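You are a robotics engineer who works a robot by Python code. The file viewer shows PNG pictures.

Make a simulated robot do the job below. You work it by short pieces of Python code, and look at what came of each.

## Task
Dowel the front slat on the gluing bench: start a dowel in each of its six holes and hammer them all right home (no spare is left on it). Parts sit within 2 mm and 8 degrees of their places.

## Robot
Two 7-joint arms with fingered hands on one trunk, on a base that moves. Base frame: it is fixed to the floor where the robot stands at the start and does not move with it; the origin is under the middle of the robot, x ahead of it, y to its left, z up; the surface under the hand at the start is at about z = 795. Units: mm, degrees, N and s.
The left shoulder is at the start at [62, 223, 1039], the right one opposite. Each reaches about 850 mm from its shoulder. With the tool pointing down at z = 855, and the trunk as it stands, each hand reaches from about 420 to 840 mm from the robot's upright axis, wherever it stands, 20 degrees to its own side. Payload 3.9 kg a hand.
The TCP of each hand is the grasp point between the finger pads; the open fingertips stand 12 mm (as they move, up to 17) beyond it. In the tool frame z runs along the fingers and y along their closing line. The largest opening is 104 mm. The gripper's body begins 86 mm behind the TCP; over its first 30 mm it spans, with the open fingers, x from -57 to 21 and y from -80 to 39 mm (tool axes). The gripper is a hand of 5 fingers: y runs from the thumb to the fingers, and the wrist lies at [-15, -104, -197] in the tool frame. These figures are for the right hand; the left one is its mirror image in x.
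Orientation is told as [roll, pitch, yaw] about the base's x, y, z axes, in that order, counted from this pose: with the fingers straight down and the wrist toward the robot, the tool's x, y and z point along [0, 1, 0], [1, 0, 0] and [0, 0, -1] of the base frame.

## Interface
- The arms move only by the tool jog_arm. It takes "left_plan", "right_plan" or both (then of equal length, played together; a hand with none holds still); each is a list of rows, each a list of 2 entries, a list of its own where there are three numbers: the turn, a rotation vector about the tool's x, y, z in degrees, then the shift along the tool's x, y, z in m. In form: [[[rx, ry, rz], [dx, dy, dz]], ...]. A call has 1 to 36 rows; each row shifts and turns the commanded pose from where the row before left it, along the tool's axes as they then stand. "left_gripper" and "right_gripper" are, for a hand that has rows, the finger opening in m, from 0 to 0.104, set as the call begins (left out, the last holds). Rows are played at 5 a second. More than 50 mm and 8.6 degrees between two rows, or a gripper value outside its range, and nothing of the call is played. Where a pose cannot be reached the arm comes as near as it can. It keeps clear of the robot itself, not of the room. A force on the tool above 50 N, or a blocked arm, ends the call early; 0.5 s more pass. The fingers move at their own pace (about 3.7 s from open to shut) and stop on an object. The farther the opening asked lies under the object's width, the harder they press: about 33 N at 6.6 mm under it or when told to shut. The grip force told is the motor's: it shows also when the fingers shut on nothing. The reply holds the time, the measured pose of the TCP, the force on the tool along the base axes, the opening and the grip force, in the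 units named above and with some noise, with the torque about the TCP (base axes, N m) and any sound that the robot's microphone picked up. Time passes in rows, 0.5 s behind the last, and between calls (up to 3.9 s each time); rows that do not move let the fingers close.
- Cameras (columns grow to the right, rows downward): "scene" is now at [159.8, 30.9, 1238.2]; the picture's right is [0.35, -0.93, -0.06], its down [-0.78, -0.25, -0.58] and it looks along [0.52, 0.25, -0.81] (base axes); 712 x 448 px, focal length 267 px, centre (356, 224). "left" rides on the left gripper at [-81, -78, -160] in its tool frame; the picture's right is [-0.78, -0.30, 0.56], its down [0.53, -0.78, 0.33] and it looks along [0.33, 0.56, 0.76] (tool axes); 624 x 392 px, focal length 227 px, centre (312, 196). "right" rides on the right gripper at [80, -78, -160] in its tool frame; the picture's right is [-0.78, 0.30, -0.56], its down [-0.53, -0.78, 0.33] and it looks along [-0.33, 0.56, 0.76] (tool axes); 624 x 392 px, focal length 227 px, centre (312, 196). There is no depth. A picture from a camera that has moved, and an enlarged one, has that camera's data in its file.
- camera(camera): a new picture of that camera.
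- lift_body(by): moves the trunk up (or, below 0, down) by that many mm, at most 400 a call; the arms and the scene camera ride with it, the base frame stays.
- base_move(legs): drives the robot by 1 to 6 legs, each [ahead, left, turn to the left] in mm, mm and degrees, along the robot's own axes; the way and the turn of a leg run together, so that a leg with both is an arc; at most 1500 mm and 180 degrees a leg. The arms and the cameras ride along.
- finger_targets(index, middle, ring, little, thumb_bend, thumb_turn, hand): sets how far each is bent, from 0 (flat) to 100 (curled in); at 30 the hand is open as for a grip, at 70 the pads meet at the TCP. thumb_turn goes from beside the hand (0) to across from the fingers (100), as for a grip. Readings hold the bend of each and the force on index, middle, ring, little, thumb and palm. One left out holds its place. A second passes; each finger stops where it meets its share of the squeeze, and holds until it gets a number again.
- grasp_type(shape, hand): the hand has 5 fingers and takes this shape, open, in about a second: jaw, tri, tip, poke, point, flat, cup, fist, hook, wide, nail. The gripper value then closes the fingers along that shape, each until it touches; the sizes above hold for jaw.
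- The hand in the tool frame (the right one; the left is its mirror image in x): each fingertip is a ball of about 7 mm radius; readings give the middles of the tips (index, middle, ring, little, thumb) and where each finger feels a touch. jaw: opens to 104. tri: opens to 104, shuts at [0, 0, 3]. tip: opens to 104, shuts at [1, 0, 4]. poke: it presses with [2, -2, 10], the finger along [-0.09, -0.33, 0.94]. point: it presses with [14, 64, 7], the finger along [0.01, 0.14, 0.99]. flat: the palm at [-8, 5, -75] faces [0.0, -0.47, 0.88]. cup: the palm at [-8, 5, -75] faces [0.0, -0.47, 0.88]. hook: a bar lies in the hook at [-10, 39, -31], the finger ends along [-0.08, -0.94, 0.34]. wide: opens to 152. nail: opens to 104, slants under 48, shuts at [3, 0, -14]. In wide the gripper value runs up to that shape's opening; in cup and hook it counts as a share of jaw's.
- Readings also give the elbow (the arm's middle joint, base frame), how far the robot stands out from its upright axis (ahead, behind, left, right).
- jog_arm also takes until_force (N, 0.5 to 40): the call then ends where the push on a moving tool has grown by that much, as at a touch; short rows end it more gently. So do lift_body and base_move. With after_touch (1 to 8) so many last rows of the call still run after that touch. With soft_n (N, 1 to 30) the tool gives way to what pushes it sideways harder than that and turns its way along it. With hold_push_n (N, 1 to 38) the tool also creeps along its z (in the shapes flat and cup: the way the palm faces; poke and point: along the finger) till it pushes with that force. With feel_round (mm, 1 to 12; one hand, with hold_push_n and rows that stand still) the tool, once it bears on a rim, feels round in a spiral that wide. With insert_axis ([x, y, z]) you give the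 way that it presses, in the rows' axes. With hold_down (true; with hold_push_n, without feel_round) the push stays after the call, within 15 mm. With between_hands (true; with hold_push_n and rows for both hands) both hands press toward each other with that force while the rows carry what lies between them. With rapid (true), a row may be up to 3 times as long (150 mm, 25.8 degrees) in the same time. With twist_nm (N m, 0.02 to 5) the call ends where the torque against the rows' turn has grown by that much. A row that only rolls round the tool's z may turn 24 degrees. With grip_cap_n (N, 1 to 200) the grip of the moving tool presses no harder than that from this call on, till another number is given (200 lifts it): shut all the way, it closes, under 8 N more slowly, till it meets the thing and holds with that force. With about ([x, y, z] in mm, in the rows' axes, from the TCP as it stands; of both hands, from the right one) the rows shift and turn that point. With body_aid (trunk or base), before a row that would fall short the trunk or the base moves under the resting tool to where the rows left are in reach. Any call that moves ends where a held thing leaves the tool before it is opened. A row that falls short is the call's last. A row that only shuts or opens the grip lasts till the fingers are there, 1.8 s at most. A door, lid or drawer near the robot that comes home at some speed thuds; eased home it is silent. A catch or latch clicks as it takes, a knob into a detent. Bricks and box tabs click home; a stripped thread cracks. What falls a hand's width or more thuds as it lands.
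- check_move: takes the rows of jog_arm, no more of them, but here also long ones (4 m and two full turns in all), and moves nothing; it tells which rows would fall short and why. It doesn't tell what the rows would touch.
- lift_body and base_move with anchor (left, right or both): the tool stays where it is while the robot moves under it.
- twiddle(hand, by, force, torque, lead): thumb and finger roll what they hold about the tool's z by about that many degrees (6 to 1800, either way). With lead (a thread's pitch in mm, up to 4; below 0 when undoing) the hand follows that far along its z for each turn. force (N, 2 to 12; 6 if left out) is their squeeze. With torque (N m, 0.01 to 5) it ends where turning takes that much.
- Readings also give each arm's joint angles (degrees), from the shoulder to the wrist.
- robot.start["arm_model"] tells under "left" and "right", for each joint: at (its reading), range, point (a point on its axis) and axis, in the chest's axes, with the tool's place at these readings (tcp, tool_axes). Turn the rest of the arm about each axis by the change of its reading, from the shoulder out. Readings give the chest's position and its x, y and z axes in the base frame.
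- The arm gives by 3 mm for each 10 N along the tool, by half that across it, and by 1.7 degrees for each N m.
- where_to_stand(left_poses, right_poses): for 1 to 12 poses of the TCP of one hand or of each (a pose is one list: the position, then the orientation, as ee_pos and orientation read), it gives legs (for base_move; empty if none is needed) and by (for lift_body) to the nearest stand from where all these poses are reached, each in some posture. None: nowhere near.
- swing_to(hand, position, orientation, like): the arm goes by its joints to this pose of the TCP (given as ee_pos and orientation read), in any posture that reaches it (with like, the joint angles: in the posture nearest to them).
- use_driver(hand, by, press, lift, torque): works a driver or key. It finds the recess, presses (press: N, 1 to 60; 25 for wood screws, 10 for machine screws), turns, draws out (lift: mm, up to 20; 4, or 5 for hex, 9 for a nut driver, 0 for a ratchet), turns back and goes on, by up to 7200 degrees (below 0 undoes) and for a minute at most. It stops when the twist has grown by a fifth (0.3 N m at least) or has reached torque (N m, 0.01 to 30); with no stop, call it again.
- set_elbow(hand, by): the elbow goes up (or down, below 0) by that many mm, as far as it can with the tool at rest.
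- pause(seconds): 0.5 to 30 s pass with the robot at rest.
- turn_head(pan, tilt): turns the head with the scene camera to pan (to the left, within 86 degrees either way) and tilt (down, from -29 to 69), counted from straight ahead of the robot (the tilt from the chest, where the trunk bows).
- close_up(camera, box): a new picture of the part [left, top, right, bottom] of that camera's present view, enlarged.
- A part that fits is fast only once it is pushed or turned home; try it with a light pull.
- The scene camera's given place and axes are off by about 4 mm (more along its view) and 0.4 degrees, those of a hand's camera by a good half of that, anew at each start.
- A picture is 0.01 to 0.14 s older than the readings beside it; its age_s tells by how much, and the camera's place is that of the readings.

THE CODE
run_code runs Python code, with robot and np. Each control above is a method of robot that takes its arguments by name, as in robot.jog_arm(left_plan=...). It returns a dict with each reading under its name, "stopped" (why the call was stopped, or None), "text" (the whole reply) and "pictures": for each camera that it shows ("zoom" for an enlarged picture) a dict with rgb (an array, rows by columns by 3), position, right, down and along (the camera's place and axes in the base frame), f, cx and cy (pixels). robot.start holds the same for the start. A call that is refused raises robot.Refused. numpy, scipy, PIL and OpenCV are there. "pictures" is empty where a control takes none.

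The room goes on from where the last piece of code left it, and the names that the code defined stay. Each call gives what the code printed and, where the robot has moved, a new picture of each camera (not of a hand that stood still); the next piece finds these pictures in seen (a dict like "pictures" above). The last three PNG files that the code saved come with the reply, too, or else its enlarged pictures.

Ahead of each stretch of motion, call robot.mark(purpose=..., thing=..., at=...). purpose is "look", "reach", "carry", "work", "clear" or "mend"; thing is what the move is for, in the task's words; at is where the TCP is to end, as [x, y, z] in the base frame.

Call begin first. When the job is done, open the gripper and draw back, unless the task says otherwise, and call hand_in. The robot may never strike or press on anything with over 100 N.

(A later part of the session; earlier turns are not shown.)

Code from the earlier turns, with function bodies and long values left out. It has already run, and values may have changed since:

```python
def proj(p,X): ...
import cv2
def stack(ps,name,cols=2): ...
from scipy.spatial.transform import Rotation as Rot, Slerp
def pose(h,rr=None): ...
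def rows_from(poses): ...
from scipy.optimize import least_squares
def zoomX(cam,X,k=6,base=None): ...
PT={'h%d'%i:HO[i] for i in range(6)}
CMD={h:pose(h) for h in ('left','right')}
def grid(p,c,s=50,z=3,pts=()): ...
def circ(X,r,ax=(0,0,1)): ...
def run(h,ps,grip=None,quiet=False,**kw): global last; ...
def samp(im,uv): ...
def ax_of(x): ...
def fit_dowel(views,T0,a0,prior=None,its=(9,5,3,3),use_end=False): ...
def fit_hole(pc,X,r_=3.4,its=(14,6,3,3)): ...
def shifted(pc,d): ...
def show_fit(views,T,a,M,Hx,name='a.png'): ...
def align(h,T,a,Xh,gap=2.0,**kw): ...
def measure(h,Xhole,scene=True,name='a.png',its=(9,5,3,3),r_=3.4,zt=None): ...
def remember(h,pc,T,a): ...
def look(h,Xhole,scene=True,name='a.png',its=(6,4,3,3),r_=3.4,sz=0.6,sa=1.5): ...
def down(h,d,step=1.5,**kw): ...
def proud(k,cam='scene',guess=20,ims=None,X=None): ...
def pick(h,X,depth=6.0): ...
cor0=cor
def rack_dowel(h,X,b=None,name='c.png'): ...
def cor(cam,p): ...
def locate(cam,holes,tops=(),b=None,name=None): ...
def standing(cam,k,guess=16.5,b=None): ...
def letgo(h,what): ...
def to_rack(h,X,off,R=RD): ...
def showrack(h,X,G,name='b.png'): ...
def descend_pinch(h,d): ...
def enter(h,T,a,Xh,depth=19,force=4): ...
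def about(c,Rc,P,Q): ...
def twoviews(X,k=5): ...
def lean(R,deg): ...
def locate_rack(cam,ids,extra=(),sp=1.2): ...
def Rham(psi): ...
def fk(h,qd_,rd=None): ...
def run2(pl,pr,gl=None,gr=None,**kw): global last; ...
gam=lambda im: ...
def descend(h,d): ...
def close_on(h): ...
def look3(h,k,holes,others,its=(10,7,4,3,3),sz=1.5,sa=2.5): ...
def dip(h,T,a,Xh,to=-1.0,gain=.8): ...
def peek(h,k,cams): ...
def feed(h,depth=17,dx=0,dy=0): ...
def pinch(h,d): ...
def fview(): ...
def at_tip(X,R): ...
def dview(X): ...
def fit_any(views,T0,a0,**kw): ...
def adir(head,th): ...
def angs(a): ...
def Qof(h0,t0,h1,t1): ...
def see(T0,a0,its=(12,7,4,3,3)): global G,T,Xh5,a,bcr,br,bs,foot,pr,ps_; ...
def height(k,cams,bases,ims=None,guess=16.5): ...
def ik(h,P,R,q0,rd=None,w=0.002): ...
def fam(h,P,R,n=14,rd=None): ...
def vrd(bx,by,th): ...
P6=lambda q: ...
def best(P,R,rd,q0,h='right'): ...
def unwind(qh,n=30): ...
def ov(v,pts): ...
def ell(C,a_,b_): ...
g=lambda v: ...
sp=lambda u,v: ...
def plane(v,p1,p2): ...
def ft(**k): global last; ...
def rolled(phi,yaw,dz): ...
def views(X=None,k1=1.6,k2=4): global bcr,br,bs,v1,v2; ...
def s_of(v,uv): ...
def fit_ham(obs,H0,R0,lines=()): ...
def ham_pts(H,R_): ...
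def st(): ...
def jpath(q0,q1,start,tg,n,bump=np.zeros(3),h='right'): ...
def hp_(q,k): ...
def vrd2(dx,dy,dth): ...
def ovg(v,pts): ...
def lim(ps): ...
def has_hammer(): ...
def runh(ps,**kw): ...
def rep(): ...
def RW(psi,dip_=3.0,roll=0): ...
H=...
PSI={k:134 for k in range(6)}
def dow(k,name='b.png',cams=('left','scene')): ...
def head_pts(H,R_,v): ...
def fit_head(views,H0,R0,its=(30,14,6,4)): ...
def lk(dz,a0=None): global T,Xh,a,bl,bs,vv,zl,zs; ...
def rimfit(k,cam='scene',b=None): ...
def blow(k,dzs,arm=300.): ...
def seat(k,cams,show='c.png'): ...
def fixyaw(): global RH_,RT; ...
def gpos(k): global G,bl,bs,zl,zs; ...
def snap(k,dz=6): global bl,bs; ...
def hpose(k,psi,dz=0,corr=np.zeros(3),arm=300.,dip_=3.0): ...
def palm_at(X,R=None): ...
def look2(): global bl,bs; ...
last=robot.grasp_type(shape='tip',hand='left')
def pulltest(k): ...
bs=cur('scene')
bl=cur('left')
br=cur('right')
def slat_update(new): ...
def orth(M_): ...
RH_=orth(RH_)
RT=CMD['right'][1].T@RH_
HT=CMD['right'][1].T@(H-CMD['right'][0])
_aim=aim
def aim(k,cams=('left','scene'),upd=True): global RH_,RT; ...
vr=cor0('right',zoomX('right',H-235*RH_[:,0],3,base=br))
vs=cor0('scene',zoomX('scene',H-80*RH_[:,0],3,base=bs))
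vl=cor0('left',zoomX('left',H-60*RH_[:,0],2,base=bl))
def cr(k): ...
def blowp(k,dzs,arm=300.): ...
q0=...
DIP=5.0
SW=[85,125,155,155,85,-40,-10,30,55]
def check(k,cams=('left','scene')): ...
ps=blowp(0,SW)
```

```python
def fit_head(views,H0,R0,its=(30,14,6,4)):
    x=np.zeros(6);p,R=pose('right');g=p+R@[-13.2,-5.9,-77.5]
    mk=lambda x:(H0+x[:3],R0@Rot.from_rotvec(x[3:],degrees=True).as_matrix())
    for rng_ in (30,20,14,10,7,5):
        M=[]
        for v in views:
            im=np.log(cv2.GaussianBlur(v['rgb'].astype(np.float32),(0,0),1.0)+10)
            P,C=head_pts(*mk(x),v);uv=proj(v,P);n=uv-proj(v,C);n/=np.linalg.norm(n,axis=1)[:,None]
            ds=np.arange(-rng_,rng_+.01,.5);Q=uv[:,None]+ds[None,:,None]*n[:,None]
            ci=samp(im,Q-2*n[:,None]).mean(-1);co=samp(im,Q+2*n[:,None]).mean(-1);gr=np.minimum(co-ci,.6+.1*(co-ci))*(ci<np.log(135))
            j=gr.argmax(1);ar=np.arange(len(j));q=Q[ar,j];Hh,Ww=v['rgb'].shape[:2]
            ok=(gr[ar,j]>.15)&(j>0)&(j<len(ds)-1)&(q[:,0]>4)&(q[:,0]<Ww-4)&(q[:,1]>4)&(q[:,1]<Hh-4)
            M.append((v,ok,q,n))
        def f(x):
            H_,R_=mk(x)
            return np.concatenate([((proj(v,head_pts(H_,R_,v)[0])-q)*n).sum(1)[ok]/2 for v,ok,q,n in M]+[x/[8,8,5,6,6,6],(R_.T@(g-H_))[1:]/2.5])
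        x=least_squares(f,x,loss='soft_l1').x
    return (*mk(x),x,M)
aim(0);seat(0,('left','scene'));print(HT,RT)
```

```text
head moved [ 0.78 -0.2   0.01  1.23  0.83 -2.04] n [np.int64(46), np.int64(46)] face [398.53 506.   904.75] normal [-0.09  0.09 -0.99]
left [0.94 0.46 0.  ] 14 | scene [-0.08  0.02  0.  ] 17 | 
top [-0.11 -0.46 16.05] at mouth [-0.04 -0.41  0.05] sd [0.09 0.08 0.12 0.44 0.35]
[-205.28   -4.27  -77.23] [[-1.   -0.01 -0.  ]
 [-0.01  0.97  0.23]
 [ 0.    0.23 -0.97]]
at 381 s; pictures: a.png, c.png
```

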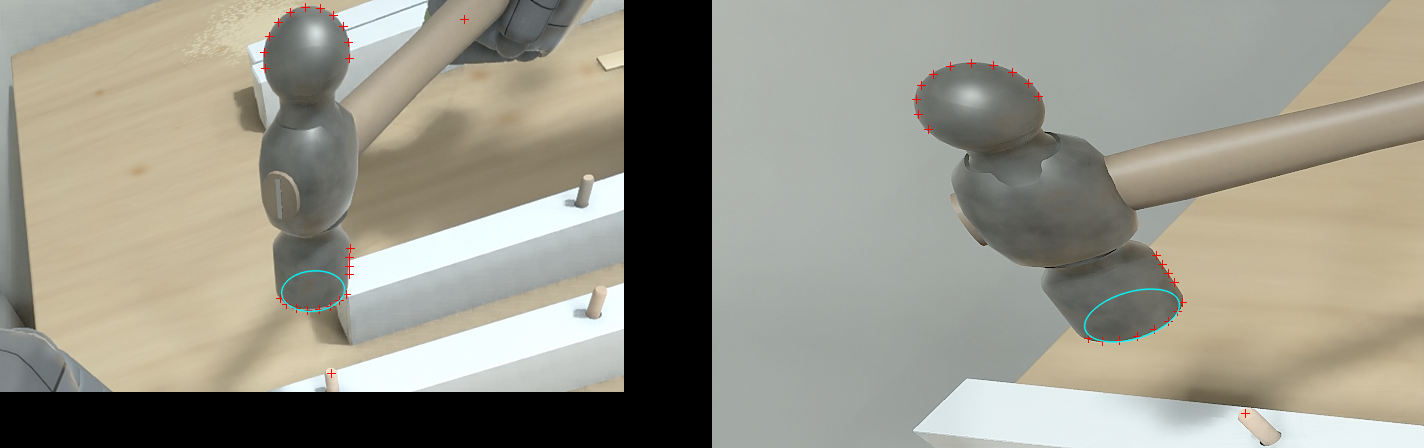

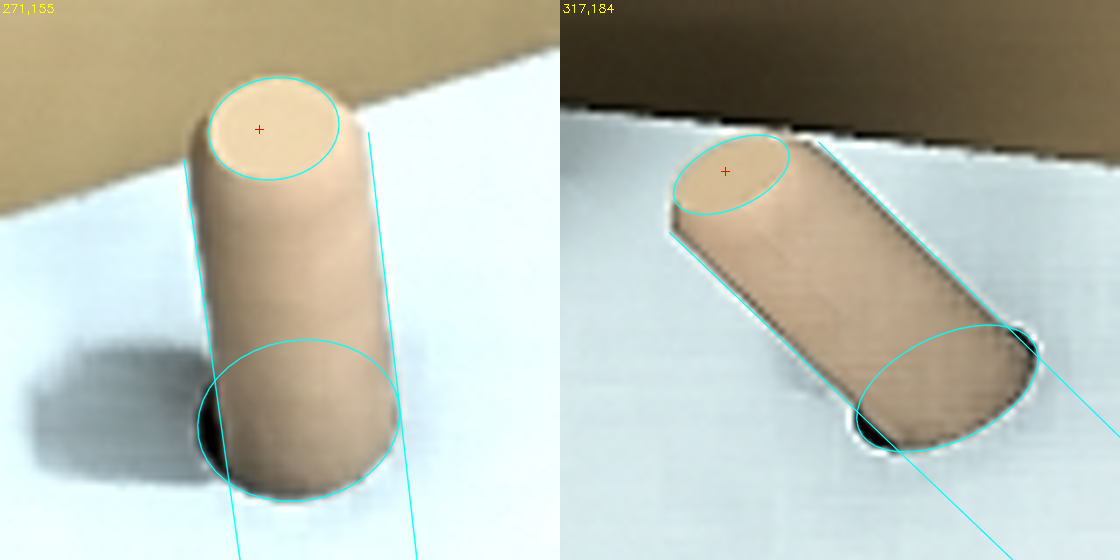

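```python
TWO=[155,85,-40,-10,60,130,155,155,85,-40,-10,30,55]
def travel(k,dzs=TWO):
    a=CMD['right'];b=hpose(k,PSI[k],155,cr(k),300,DIP);sl=Slerp([0,1],Rot.from_matrix([a[1],b[1]]))
    ps=[a]+[(a[0]+s*(b[0]-a[0]),sl(s).as_matrix()) for s in (.14,.42,.72,.92,1.)]+blowp(k,dzs)[1:]
    print(lim(ps));ck=robot.check_move(right_plan=rows_from(ps))['text'];assert ck.startswith('every'),ck
    robot.mark(purpose='work',thing='hammer dowel %d home'%(k+1),at=[float(v) for v in hpose(k,PSI[k],0,cr(k),300,DIP)[0]])
    run('right',ps,rapid=True)
    print([l for l in last['text'].split('\n') if not l.startswith(('left','right','chest','trunk','robot x','stands','head'))])
seat(1,('left','scene'),None)
travel(1);aim(1);new=check(1);seat(1,('left','scene'));
```

```text
left [0.76 1.13 0.  ] 20 | scene [-0.17  0.09  0.  ] 27 | 
top [-0.08  0.42 16.06] at mouth [-0.02  0.17  0.06] sd [0.09 0.06 0.1  0.4  0.3 ]
(18, np.float64(23.87324146378431), np.float64(45.09668853564127))
t 385.2 stopped: None
ee_pos [632.2, 319.5, 917.1] | orientation [-21.1, 74.9, -145.6] | ft_force [0.0, 0.7, -4.6] | moment [-0.17, -0.73, -0.02] | gripper_width 45.9 | finger_force 22.3 | finger forces [0.1, 0.1, 11.4, 8.9, 11.9, 13.1] | fingertips [[4.8, -5.1, -57.9], [-9.1, -7.2, -56.2], [-22.2, 0.5, -60.3], [-29.0, -19.7, -67.8], [-21.0, -11.8, -3.1]] | joint angles [100.9, 16.0, -86.3, 84.7, -112.8, 61.4, 46.6]
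  + right_touch : [None, None, [-19.5, -3.5, -65.0], [-46.6, 9.0, -70.2], [6.7, -16.5, -77.7]]
  + right joints allow a turn about the tool's z of : [190.0, -130.0]
['time_s: 385.2']
head moved [-0.44  0.64 -3.64 -0.53  0.3   0.7 ] n [np.int64(36), np.int64(46)] face [420.29 379.86 901.  ] normal [-0.06  0.06 -1.  ]
slat moved {0: [-0.5, 0.3], 1: [-0.5, 0.3], 2: [-0.4, 0.3], 3: [-0.2, 0.2], 4: [-0.2, 0.3], 5: [-0.3, 0.5]}
left [0.49 1.3  0.  ] 21 | scene [-0.43  0.37  0.  ] 27 | 
top [ 0.43  0.11 16.04] at mouth [0.47 0.08 0.04] sd [0.08 0.06 0.1  0.37 0.3 ]
at 385 s; pictures: scene, right, a.png, c.png
```

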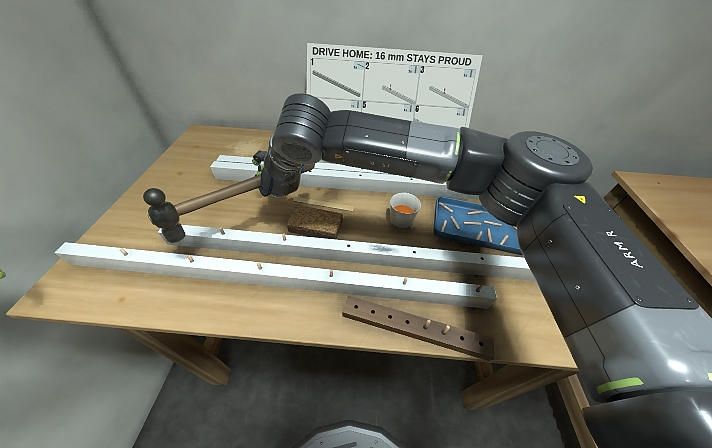

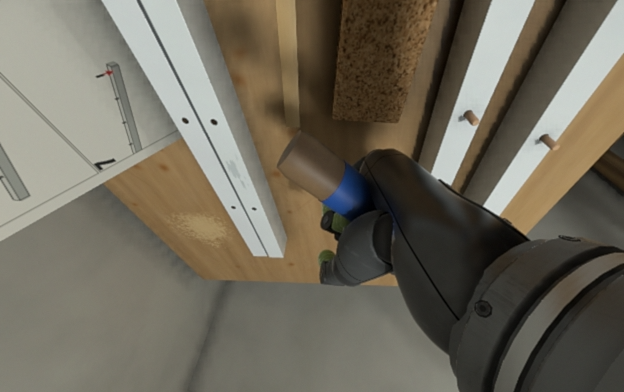

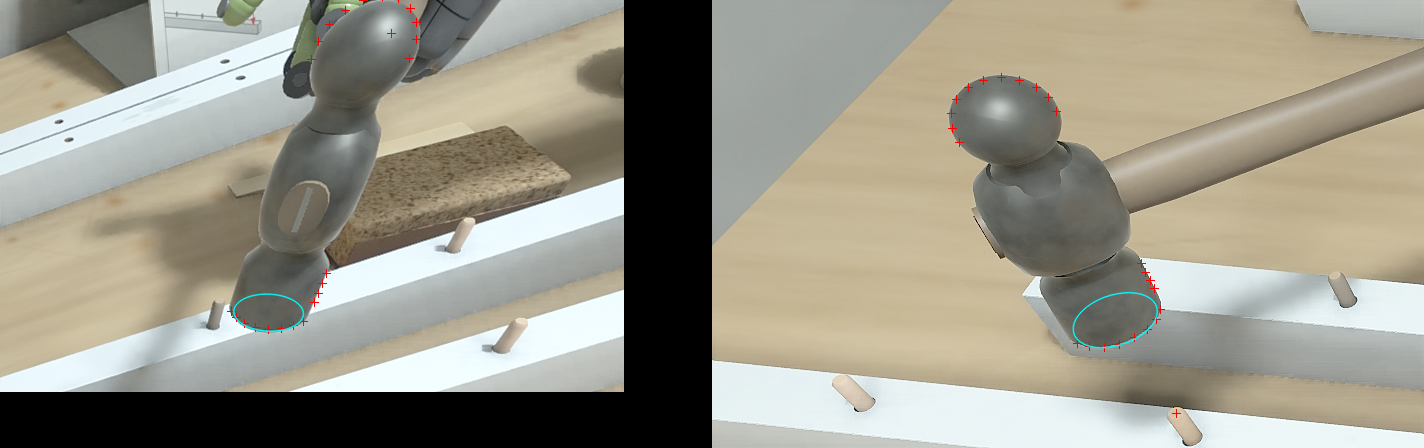

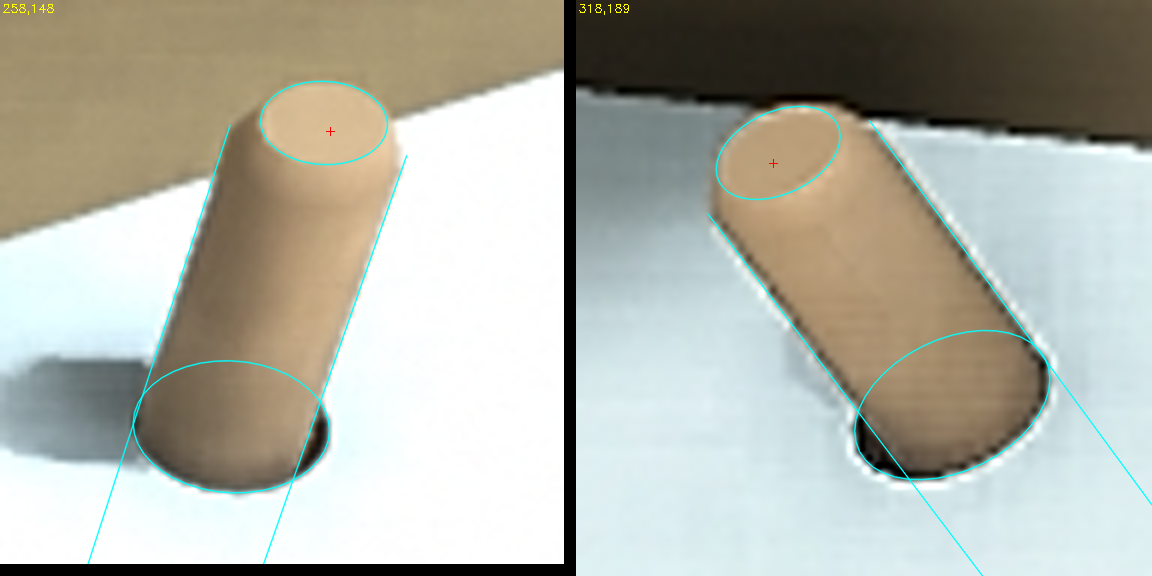

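```python
slat_update(new)
TWO=[155,85,-43,-12,60,130,155,155,85,-43,-12,30,55]
seat(2,('left','scene'),None)
travel(2,TWO);aim(2);new=check(2);seat(2,('left','scene'));
```

```text
turn 0.02435181428826641 resid [array([0., 0.]), array([-0.1, -0. ]), array([-0., -0.]), array([ 0.1, -0.1]), array([ 0.1, -0.1]), array([-0.1,  0.2])]
left [0.86 1.47 0.  ] 20 | scene [-0.11 -0.05  0.  ] 24 | 
top [-0.42  0.19 15.99] at mouth [-0.28  0.01 -0.01] sd [0.1  0.1  0.11 0.4  0.41]
(18, np.float64(24.44619925891513), np.float64(49.59429098450011))
t 389.2 stopped: None
ee_pos [644.6, 177.9, 915.7] | orientation [-23.3, 74.1, -152.4] | ft_force [0.1, -0.3, -5.1] | moment [-0.24, -0.74, 0.0] | gripper_width 45.9 | finger_force 22.7 | finger forces [0.2, 0.0, 11.3, 9.0, 11.5, 12.6] | fingertips [[4.8, -5.9, -58.1], [-9.1, -7.2, -56.2], [-22.2, 0.5, -60.3], [-29.0, -19.7, -67.8], [-21.4, -11.9, -3.1]] | joint angles [99.9, 39.3, -84.5, 107.6, -112.8, 64.2, 50.6]
  + right_touch : [None, None, [-18.1, -2.7, -64.7], [-45.9, 9.0, -70.9], [7.5, -16.3, -76.9]]
  + right joints allow a turn about the tool's z of : [220.0, -110.0]
['time_s: 389.2']
head moved [ 1.95 -0.61  1.34 -0.19 -0.09 -0.38] n [np.int64(25), np.int64(46)] face [440.06 253.4  906.07] normal [-0.08  0.07 -0.99]
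slat moved {0: [0.0, -0.3], 1: [-0.0, -0.2], 2: [0.0, -0.2], 3: [0.0, -0.2], 4: [-0.0, -0.1], 5: [-0.2, 0.2]}
left [0.81 1.53 0.  ] 26 | scene [ 0.01 -0.2   0.  ] 26 | 
top [ 0.02 -0.01 15.93] at mouth [ 0.07 -0.03 -0.07] sd [0.07 0.07 0.09 0.34 0.34]
at 389 s; pictures: scene, right, a.png, c.png
```

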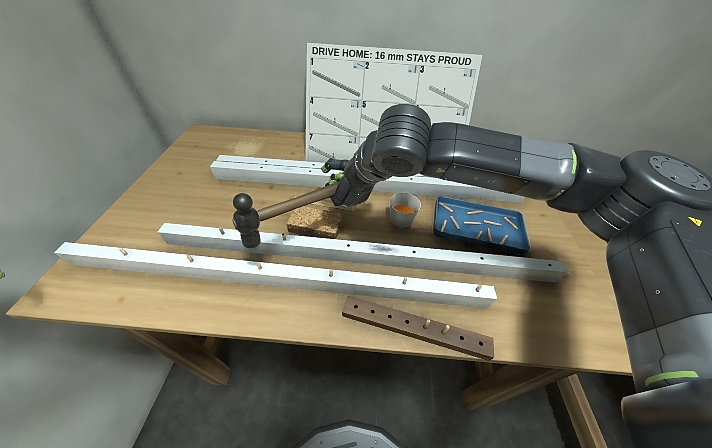

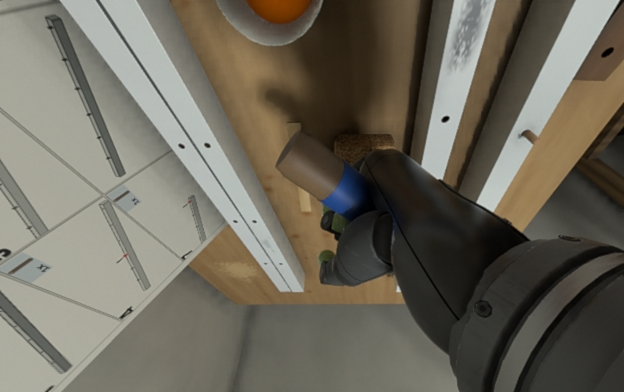

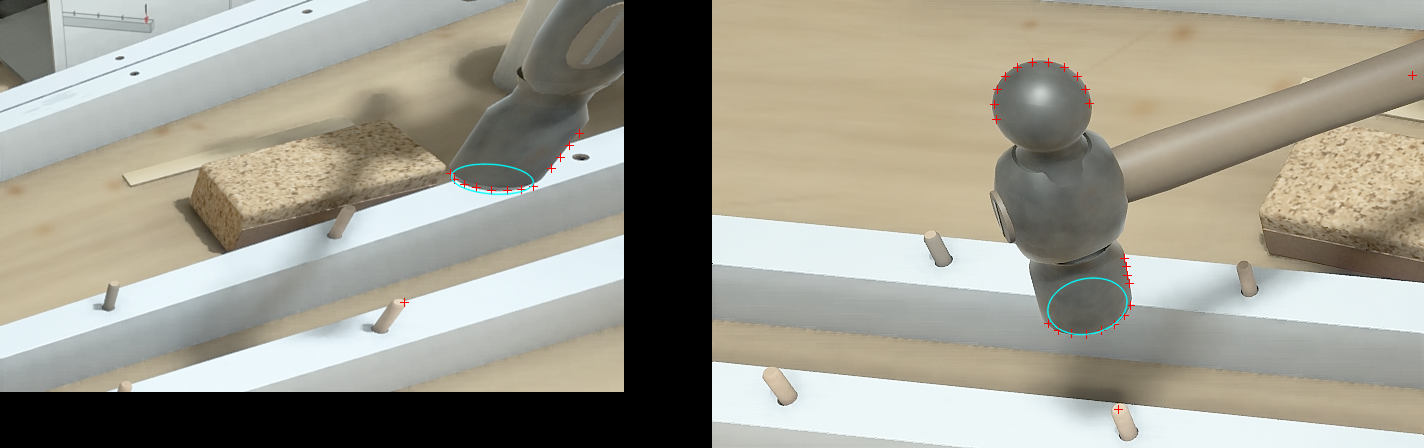

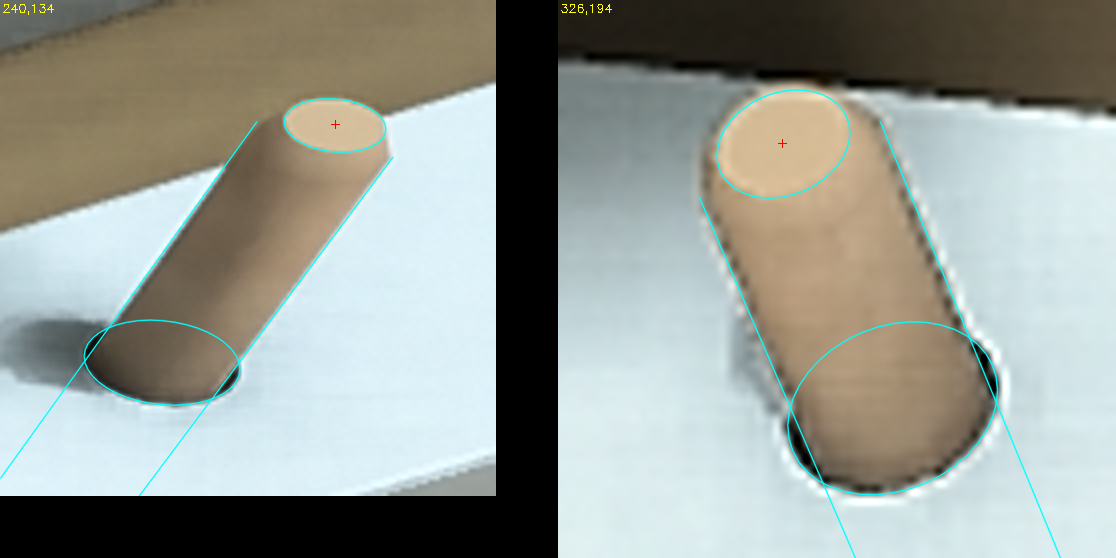

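```python
def seat1(k,cams=('scene',),rep_=3):
    X=PT['h%d'%k];out=[]
    for _ in range(rep_):
        vv=[]
        for cam in cams:
            z=rimfit(k,cam);Xc,n,_=fit_hole(z,X,its=(10,6,3,3));vv.append(shifted(z,X-Xc))
        T0=X+[0,0,16];a0=np.array([0,0,-1.])
        T,a,M,sd=fit_dowel(vv,T0,a0,prior=lambda T,a:np.array([*((T-T0)/[2,2,.02]),*((a-a0)*40/.3)]),its=(7,4,3,3));out.append(T-X)
    v=vv[0];s=int(np.linalg.norm(proj(v,X+[0,0,16])-proj(v,X))*.5+np.linalg.norm(proj(v,circ(X,4.5))-proj(v,X),axis=1).max())
    print(k,'off',np.round(np.mean(out,0)[:2],2),'+-',np.round(np.std(out,0)[:2],2),n)
    return grid(v,proj(v,X+[0,0,8]),s,max(2,220//s),[proj(v,circ(X+[0,0,16],2.1))])
def allseat(fn='b.png',ks=range(6)): stack([seat1(k) for k in ks],fn,3)
slat_update(new);allseat('b.png')
travel(3,TWO);aim(3,('scene',));new=check(3);slat_update(new);allseat('c.png')
```

```text
turn -0.00705857221886054 resid [array([-0. , -0.2]), array([-0., -0.]), array([ 0. , -0.1]), array([ 0.1, -0.1]), array([0., 0.]), array([-0.1,  0.3])]
0 off [ 0.04 -0.26] +- [0. 0.] 17
1 off [0.51 0.19] +- [0.01 0.01] 27
2 off [ 0.06 -0.03] +- [0.   0.01] 26
3 off [ 0.08 -0.46] +- [0.03 0.01] 18
4 off [-0.09 -0.01] +- [0.06 0.  ] 26
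5 off [-0.32  1.17] +- [0.6  0.38] 27
(18, np.float64(24.446199258915126), np.float64(58.54925320295125))
t 393.8 stopped: None
ee_pos [638.1, 4.2, 914.5] | orientation [-20.9, 74.1, -163.3] | ft_force [0.9, -0.6, -4.1] | moment [-0.34, -0.66, 0.02] | gripper_width 46.0 | finger_force 21.7 | finger forces [0.0, 0.0, 10.9, 9.3, 11.2, 12.2] | fingertips [[4.0, -4.6, -58.2], [-9.1, -7.2, -56.2], [-22.2, 0.5, -60.3], [-29.0, -19.7, -67.8], [-20.6, -12.0, -3.3]] | joint angles [97.8, 66.8, -81.4, 129.2, -114.5, 68.1, 57.1]
  + right_touch : [None, None, [-19.5, -3.0, -65.2], [-46.6, 9.6, -71.2], [6.9, -15.8, -78.3]]
  + right joints allow a turn about the tool's z of : [80.0, -100.0]
['time_s: 393.8']
head moved [-1.78 -4.52  3.89 -1.11 -0.71  0.1 ] n [np.int64(46)] face [456.16 121.44 908.59] normal [-0.04  0.09 -1.  ]
slat moved {0: [0.0, -0.2], 1: [-0.0, -0.1], 2: [0.1, -0.0], 3: [0.1, 0.1], 4: [0.0, 0.1], 5: [-0.0, 0.4]}
turn 0.00394320220917293 resid [array([ 0. , -0.2]), array([-0. , -0.1]), array([ 0. , -0.1]), array([0.1, 0. ]), array([-0.,  0.]), array([-0.1,  0.3])]
0 off [ 0.06 -0.26] +- [0.03 0.06] 16
1 off [0.52 0.11] +- [0.01 0.01] 27
2 off [ 0.09 -0.03] +- [0.01 0.01] 26
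3 off [ 0.92 -0.59] +- [0.04 0.01] 24
4 off [-0.05 -0.08] +- [0.03 0.01] 25
5 off [0.49 0.65] +- [0. 0.] 27
at 394 s; pictures: scene, right, b.png, a.png, c.png
```

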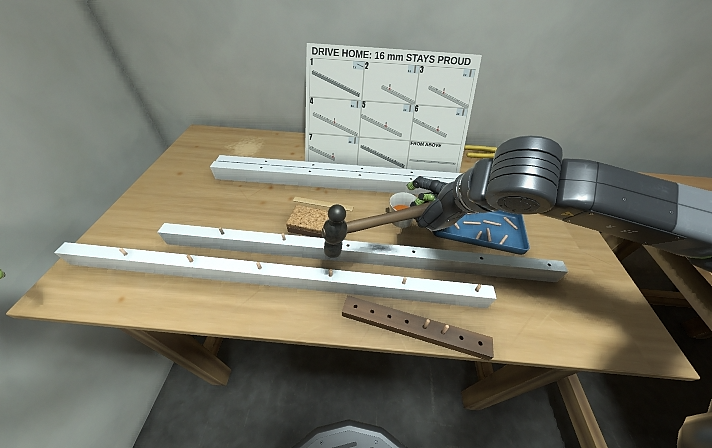

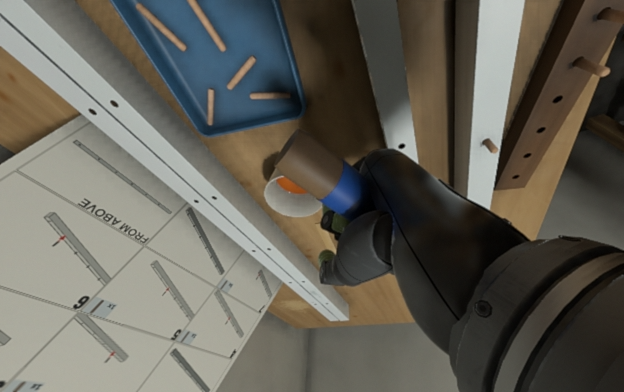

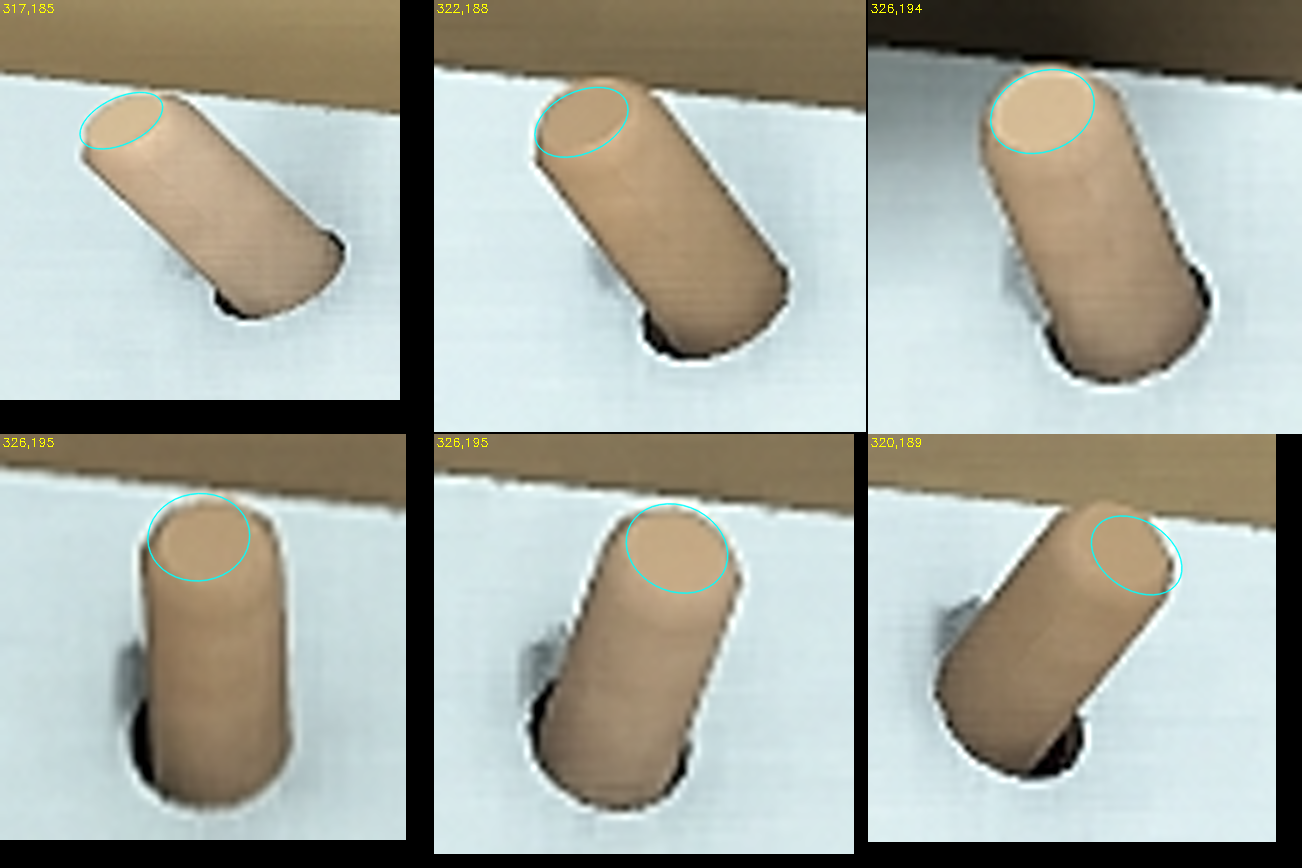

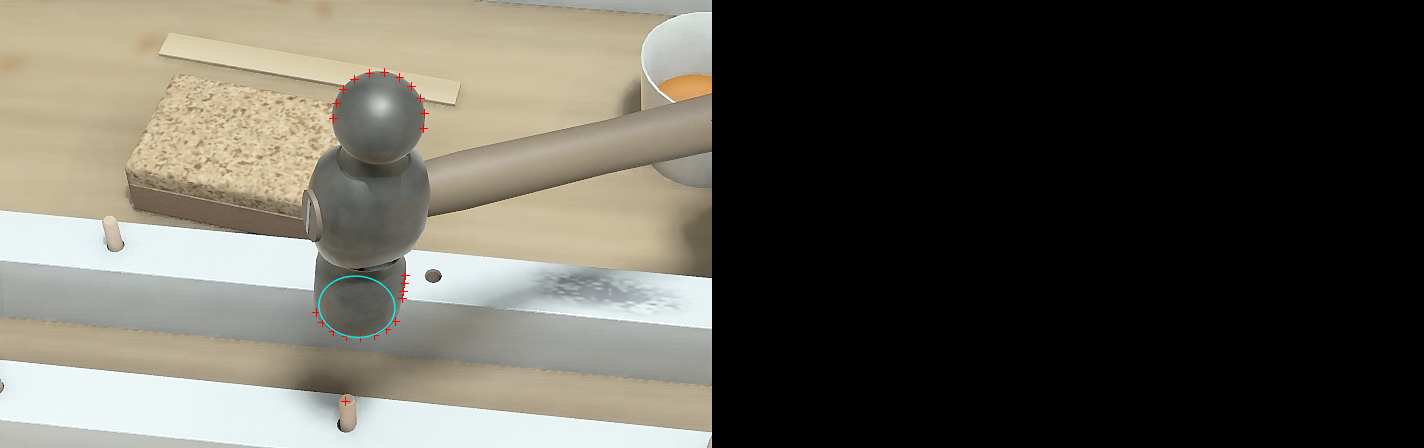

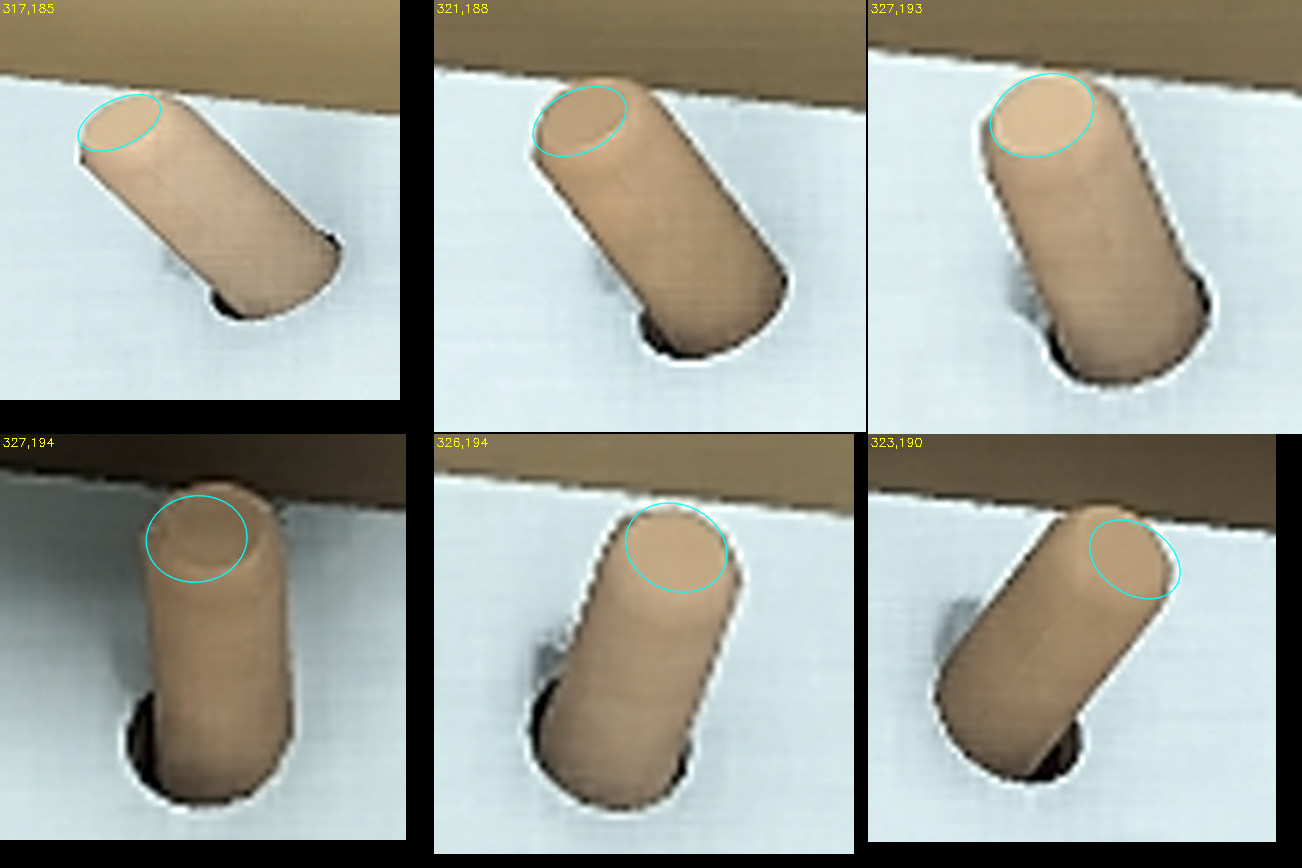

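```python
print(HT,RT,CMD['right'][0]-pose('right')[0],np.degrees(Rot.from_matrix(CMD['right'][1].T@pose('right')[1]).as_rotvec()))
qs=np.array(last['right_joint angles'])
for k,psis in ((3,(127,)),(4,(112,118,124,130)),(5,(100,106,112,120))):
    for psi in psis:
        q0=qs;Q=[]
        for dz in (155,85,21,-43):
            P=hpose(k,psi,dz,cr(k),300,DIP);q0,e=best(P[0],P[1],None,q0);Q.append(q0)
        f=lambda q:hp_(fk('right',q),'face')
        kn=[P[0]+P[1]@np.array(v) for v in ([10,41,-50],[-45,41,-60],[-20,41,-25],[-20,39,-100])]
        print(k,psi,np.round(Q[1]),np.round(Q[3]-Q[1]),round(e,1),'cut',np.round(f((Q[1]+Q[3])/2)-f(Q[2]),1),np.round(kn).astype(int).tolist())
```

```text
[-201.8    -5.38  -80.77] [[-1.    0.    0.  ]
 [ 0.    0.96  0.26]
 [-0.    0.26 -0.96]] [1.96 2.07 0.11] [-0.66  0.52  0.3 ]
3 127 [  97.   68.  -80.  126. -109.   64.   55.] [ -1. -13. -10.   4. -24.  20.   7.] 0.0 cut [-0.  -3.7 -9.3] [[594, -28, 853], [553, 9, 843], [596, 8, 840], [536, -31, 861]]
4 112 [ 103.  100.  -85.  137. -104.   61.   49.] [  6. -16. -18.   6. -28.  20.  14.] 4.3 cut [-1.1 -2.2 -9.4] [[567, -189, 853], [538, -142, 843], [579, -154, 840], [511, -176, 861]]
4 118 [ 102.   96.  -85.  132. -100.   58.   41.] [ -6. -12.  -6.   9. -33.  17.  15.] 0.0 cut [ -1.6  -5.3 -12.1] [[586, -178, 853], [553, -135, 843], [595, -142, 840], [529, -171, 861]]
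4 124 [101.  93. -84. 127. -95.  57.  32.] [ -5.  -9.  -5.  10. -35.  14.  16.] 0.0 cut [ -1.1  -5.4 -11.9] [[604, -165, 853], [566, -126, 843], [609, -129, 840], [547, -165, 861]]
4 130 [ 98.  89. -82. 122. -90.  56.  24.] [ -5.  -7.  -5.  12. -37.  10.  17.] 0.0 cut [ -0.1  -5.4 -11.7] [[621, -151, 853], [579, -115, 843], [622, -114, 840], [563, -156, 861]]
5 100 [112. 124. -90. 132. -95.  64.  30.] [ -3.  -9. -12.  11. -35.   9.  15.] 2.5 cut [  0.4  -4.4 -10.5] [[546, -332, 853], [527, -280, 843], [565, -301, 840], [493, -308, 861]]
5 106 [113. 119. -91. 128. -92.  63.  23.] [ -5.  -7.  -9.  12. -37.   5.  17.] 0.0 cut [  1.5  -4.7 -11.3] [[567, -325, 853], [543, -276, 843], [582, -292, 840], [512, -307, 861]]
5 112 [113. 115. -92. 123. -88.  62.  15.] [ -5.  -4.  -8.  13. -38.   2.  17.] 0.0 cut [  2.5  -4.8 -11.2] [[587, -317, 853], [558, -270, 843], [599, -282, 840], [531, -304, 861]]
5 120 [111. 109. -92. 117. -82.  61.   6.] [ -5.  -2.  -7.  15. -38.  -2.  18.] 0.0 cut [  3.9  -4.8 -11.1] [[612, -302, 853], [577, -259, 843], [619, -266, 840], [555, -297, 861]]
at 394 s; pictures: none, as the robot has not moved
```

```python
PSI[4]=127;PSI[5]=124
def cr(k): return 3.0*RW(PSI[k],0)[:,0]+np.array([0,2.,0])
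HT=HT+np.array([0,1.0,1.2])
travel(4,TWO);aim(4,('scene',));new=check(4);slat_update(new);allseat('c.png',(3,4,5))
```

```text
(18, np.float64(24.446199258915122), np.float64(46.30525998817831))
t 398.2 stopped: None
ee_pos [654.9, -124.4, 911.5] | orientation [-19.3, 73.2, -162.3] | ft_force [1.4, -1.1, -3.4] | moment [-0.36, -0.67, 0.0] | gripper_width 46.3 | finger_force 22.1 | finger forces [0.0, 0.0, 11.0, 9.4, 10.9, 12.1] | fingertips [[5.8, -5.8, -57.5], [-9.1, -7.2, -56.2], [-22.2, 0.5, -60.3], [-29.0, -19.7, -67.8], [-20.6, -12.0, -3.3]] | joint angles [95.7, 90.3, -79.7, 128.8, -100.9, 59.6, 33.2]
  + right_touch : [None, None, [-19.0, -2.4, -65.6], [-46.7, 8.4, -71.7], [7.7, -15.4, -78.6]]
  + right joints allow a turn about the tool's z of : [250.0, -70.0]
['time_s: 398.2']
head moved [-2.36 -1.03  0.41 -1.52  0.43  0.5 ] n [np.int64(44)] face [475.65  -2.73 905.08] normal [-0.03  0.09 -1.  ]
slat moved {0: [0.1, 0.0], 1: [0.1, 0.0], 2: [0.1, 0.0], 3: [0.2, 0.0], 4: [0.1, 0.0], 5: [-0.0, 0.3]}
turn -0.002657470124765648 resid [array([-0. , -0.1]), array([-0. , -0.1]), array([ 0. , -0.1]), array([ 0.1, -0. ]), array([ 0., -0.]), array([-0.1,  0.2])]
3 off [ 0.65 -0.58] +- [0.02 0.08] 28
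4 off [ 0.68 -0.5 ] +- [0.01 0.  ] 25
5 off [0.57 0.56] +- [0. 0.] 27
at 398 s; pictures: scene, right, a.png, c.png
```

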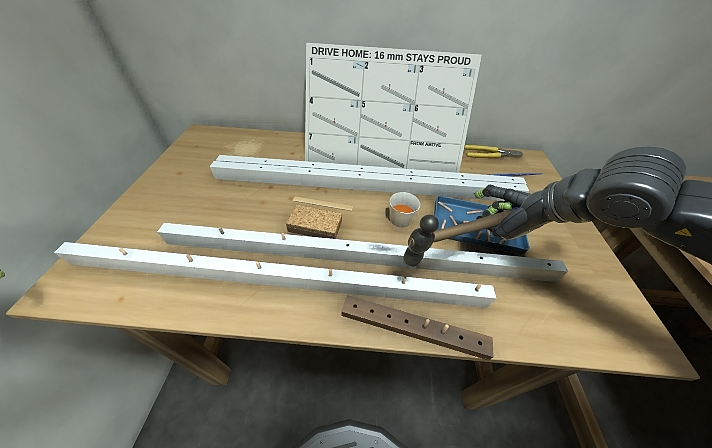

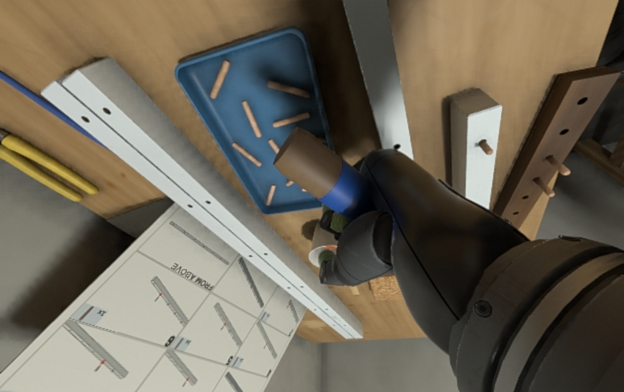

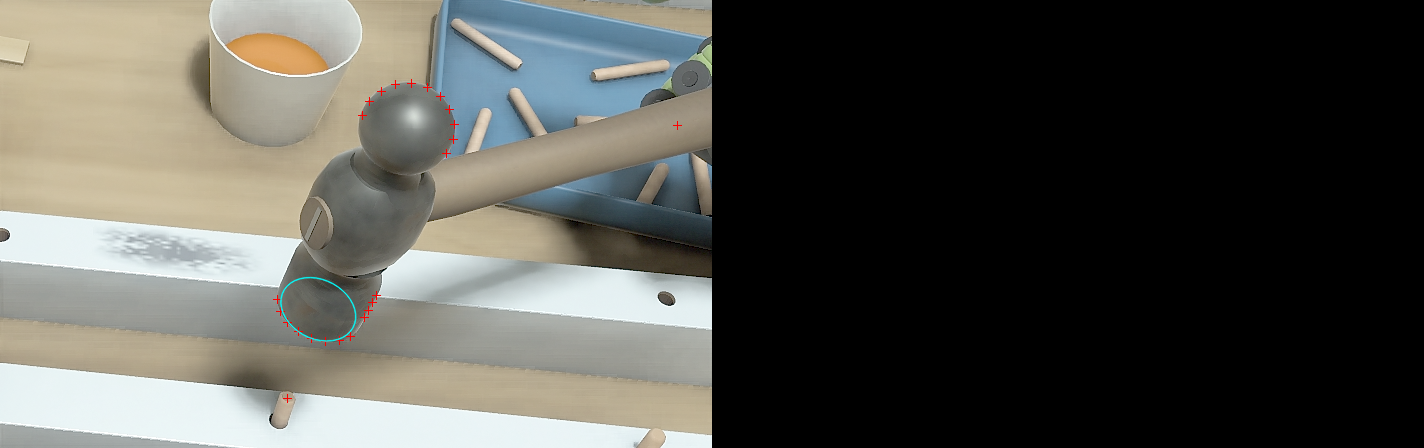

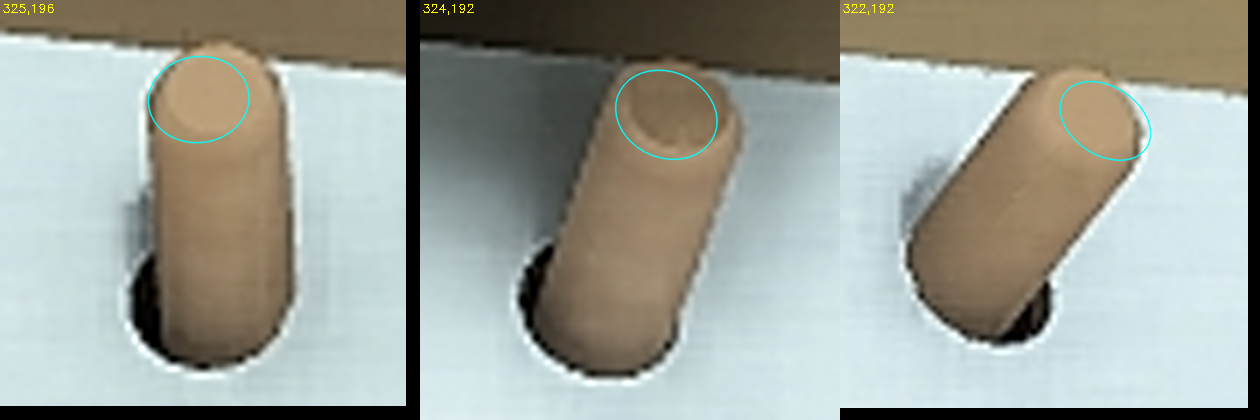

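```python
seat(5,('right','scene'),None)
travel(5,TWO);aim(5,('scene',));new=check(5);slat_update(new);allseat('c.png')
```

```text
right [0.27 2.39 0.  ] 12 | scene [-0.11  0.26  0.  ] 27 | 
top [-0.9   0.92 15.27] at mouth [-1.75  2.02 -0.67] sd [0.09 0.11 0.14 0.66 0.85]
(18, np.float64(24.44619925891513), np.float64(47.5540409789315))
t 403.3 stopped: None
ee_pos [669.9, -257.3, 908.9] | orientation [-19.6, 71.4, -164.9] | ft_force [-0.9, -0.5, -4.0] | moment [-0.36, -0.59, -0.02] | gripper_width 46.2 | finger_force 21.3 | finger forces [0.0, 0.0, 10.9, 9.4, 10.9, 11.8] | fingertips [[5.8, -5.8, -57.5], [-9.1, -7.2, -56.2], [-22.2, 0.5, -60.3], [-29.0, -19.7, -67.8], [-20.6, -12.0, -3.3]] | joint angles [74.9, 108.2, -65.7, 118.3, -79.4, 50.6, 4.0]
  + right_touch : [None, None, [-18.6, -3.0, -65.1], [-45.9, 7.8, -70.9], [7.4, -15.0, -78.4]]
  + right joints allow a turn about the tool's z of : [250.0, -70.0]
['time_s: 403.3']
head moved [-0.18  1.1   0.42  0.03 -0.09  0.42] n [np.int64(46)] face [ 496.18 -129.2   905.08] normal [-0.05  0.07 -1.  ]
slat moved {0: [-0.2, -0.2], 1: [-0.2, -0.1], 2: [-0.1, -0.1], 3: [-0.2, -0.1], 4: [-0.1, 0.0], 5: [-0.4, 0.2]}
turn -0.006575160586671002 resid [array([-0. , -0.1]), array([ 0., -0.]), array([ 0. , -0.1]), array([ 0., -0.]), array([0.1, 0. ]), array([-0.1,  0.2])]
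0 off [-0.05 -0.39] +- [0.01 0.01] 17
1 off [0.57 0.16] +- [0.01 0.01] 26
2 off [ 0.06 -0.05] +- [0.01 0.01] 26
3 off [ 0.66 -0.52] +- [0.02 0.01] 28
4 off [ 0.53 -0.47] +- [0.03 0.  ] 26
5 off [ 0.34 -0.25] +- [0.01 0.  ] 25
at 403 s; pictures: scene, right, a.png, c.png
```

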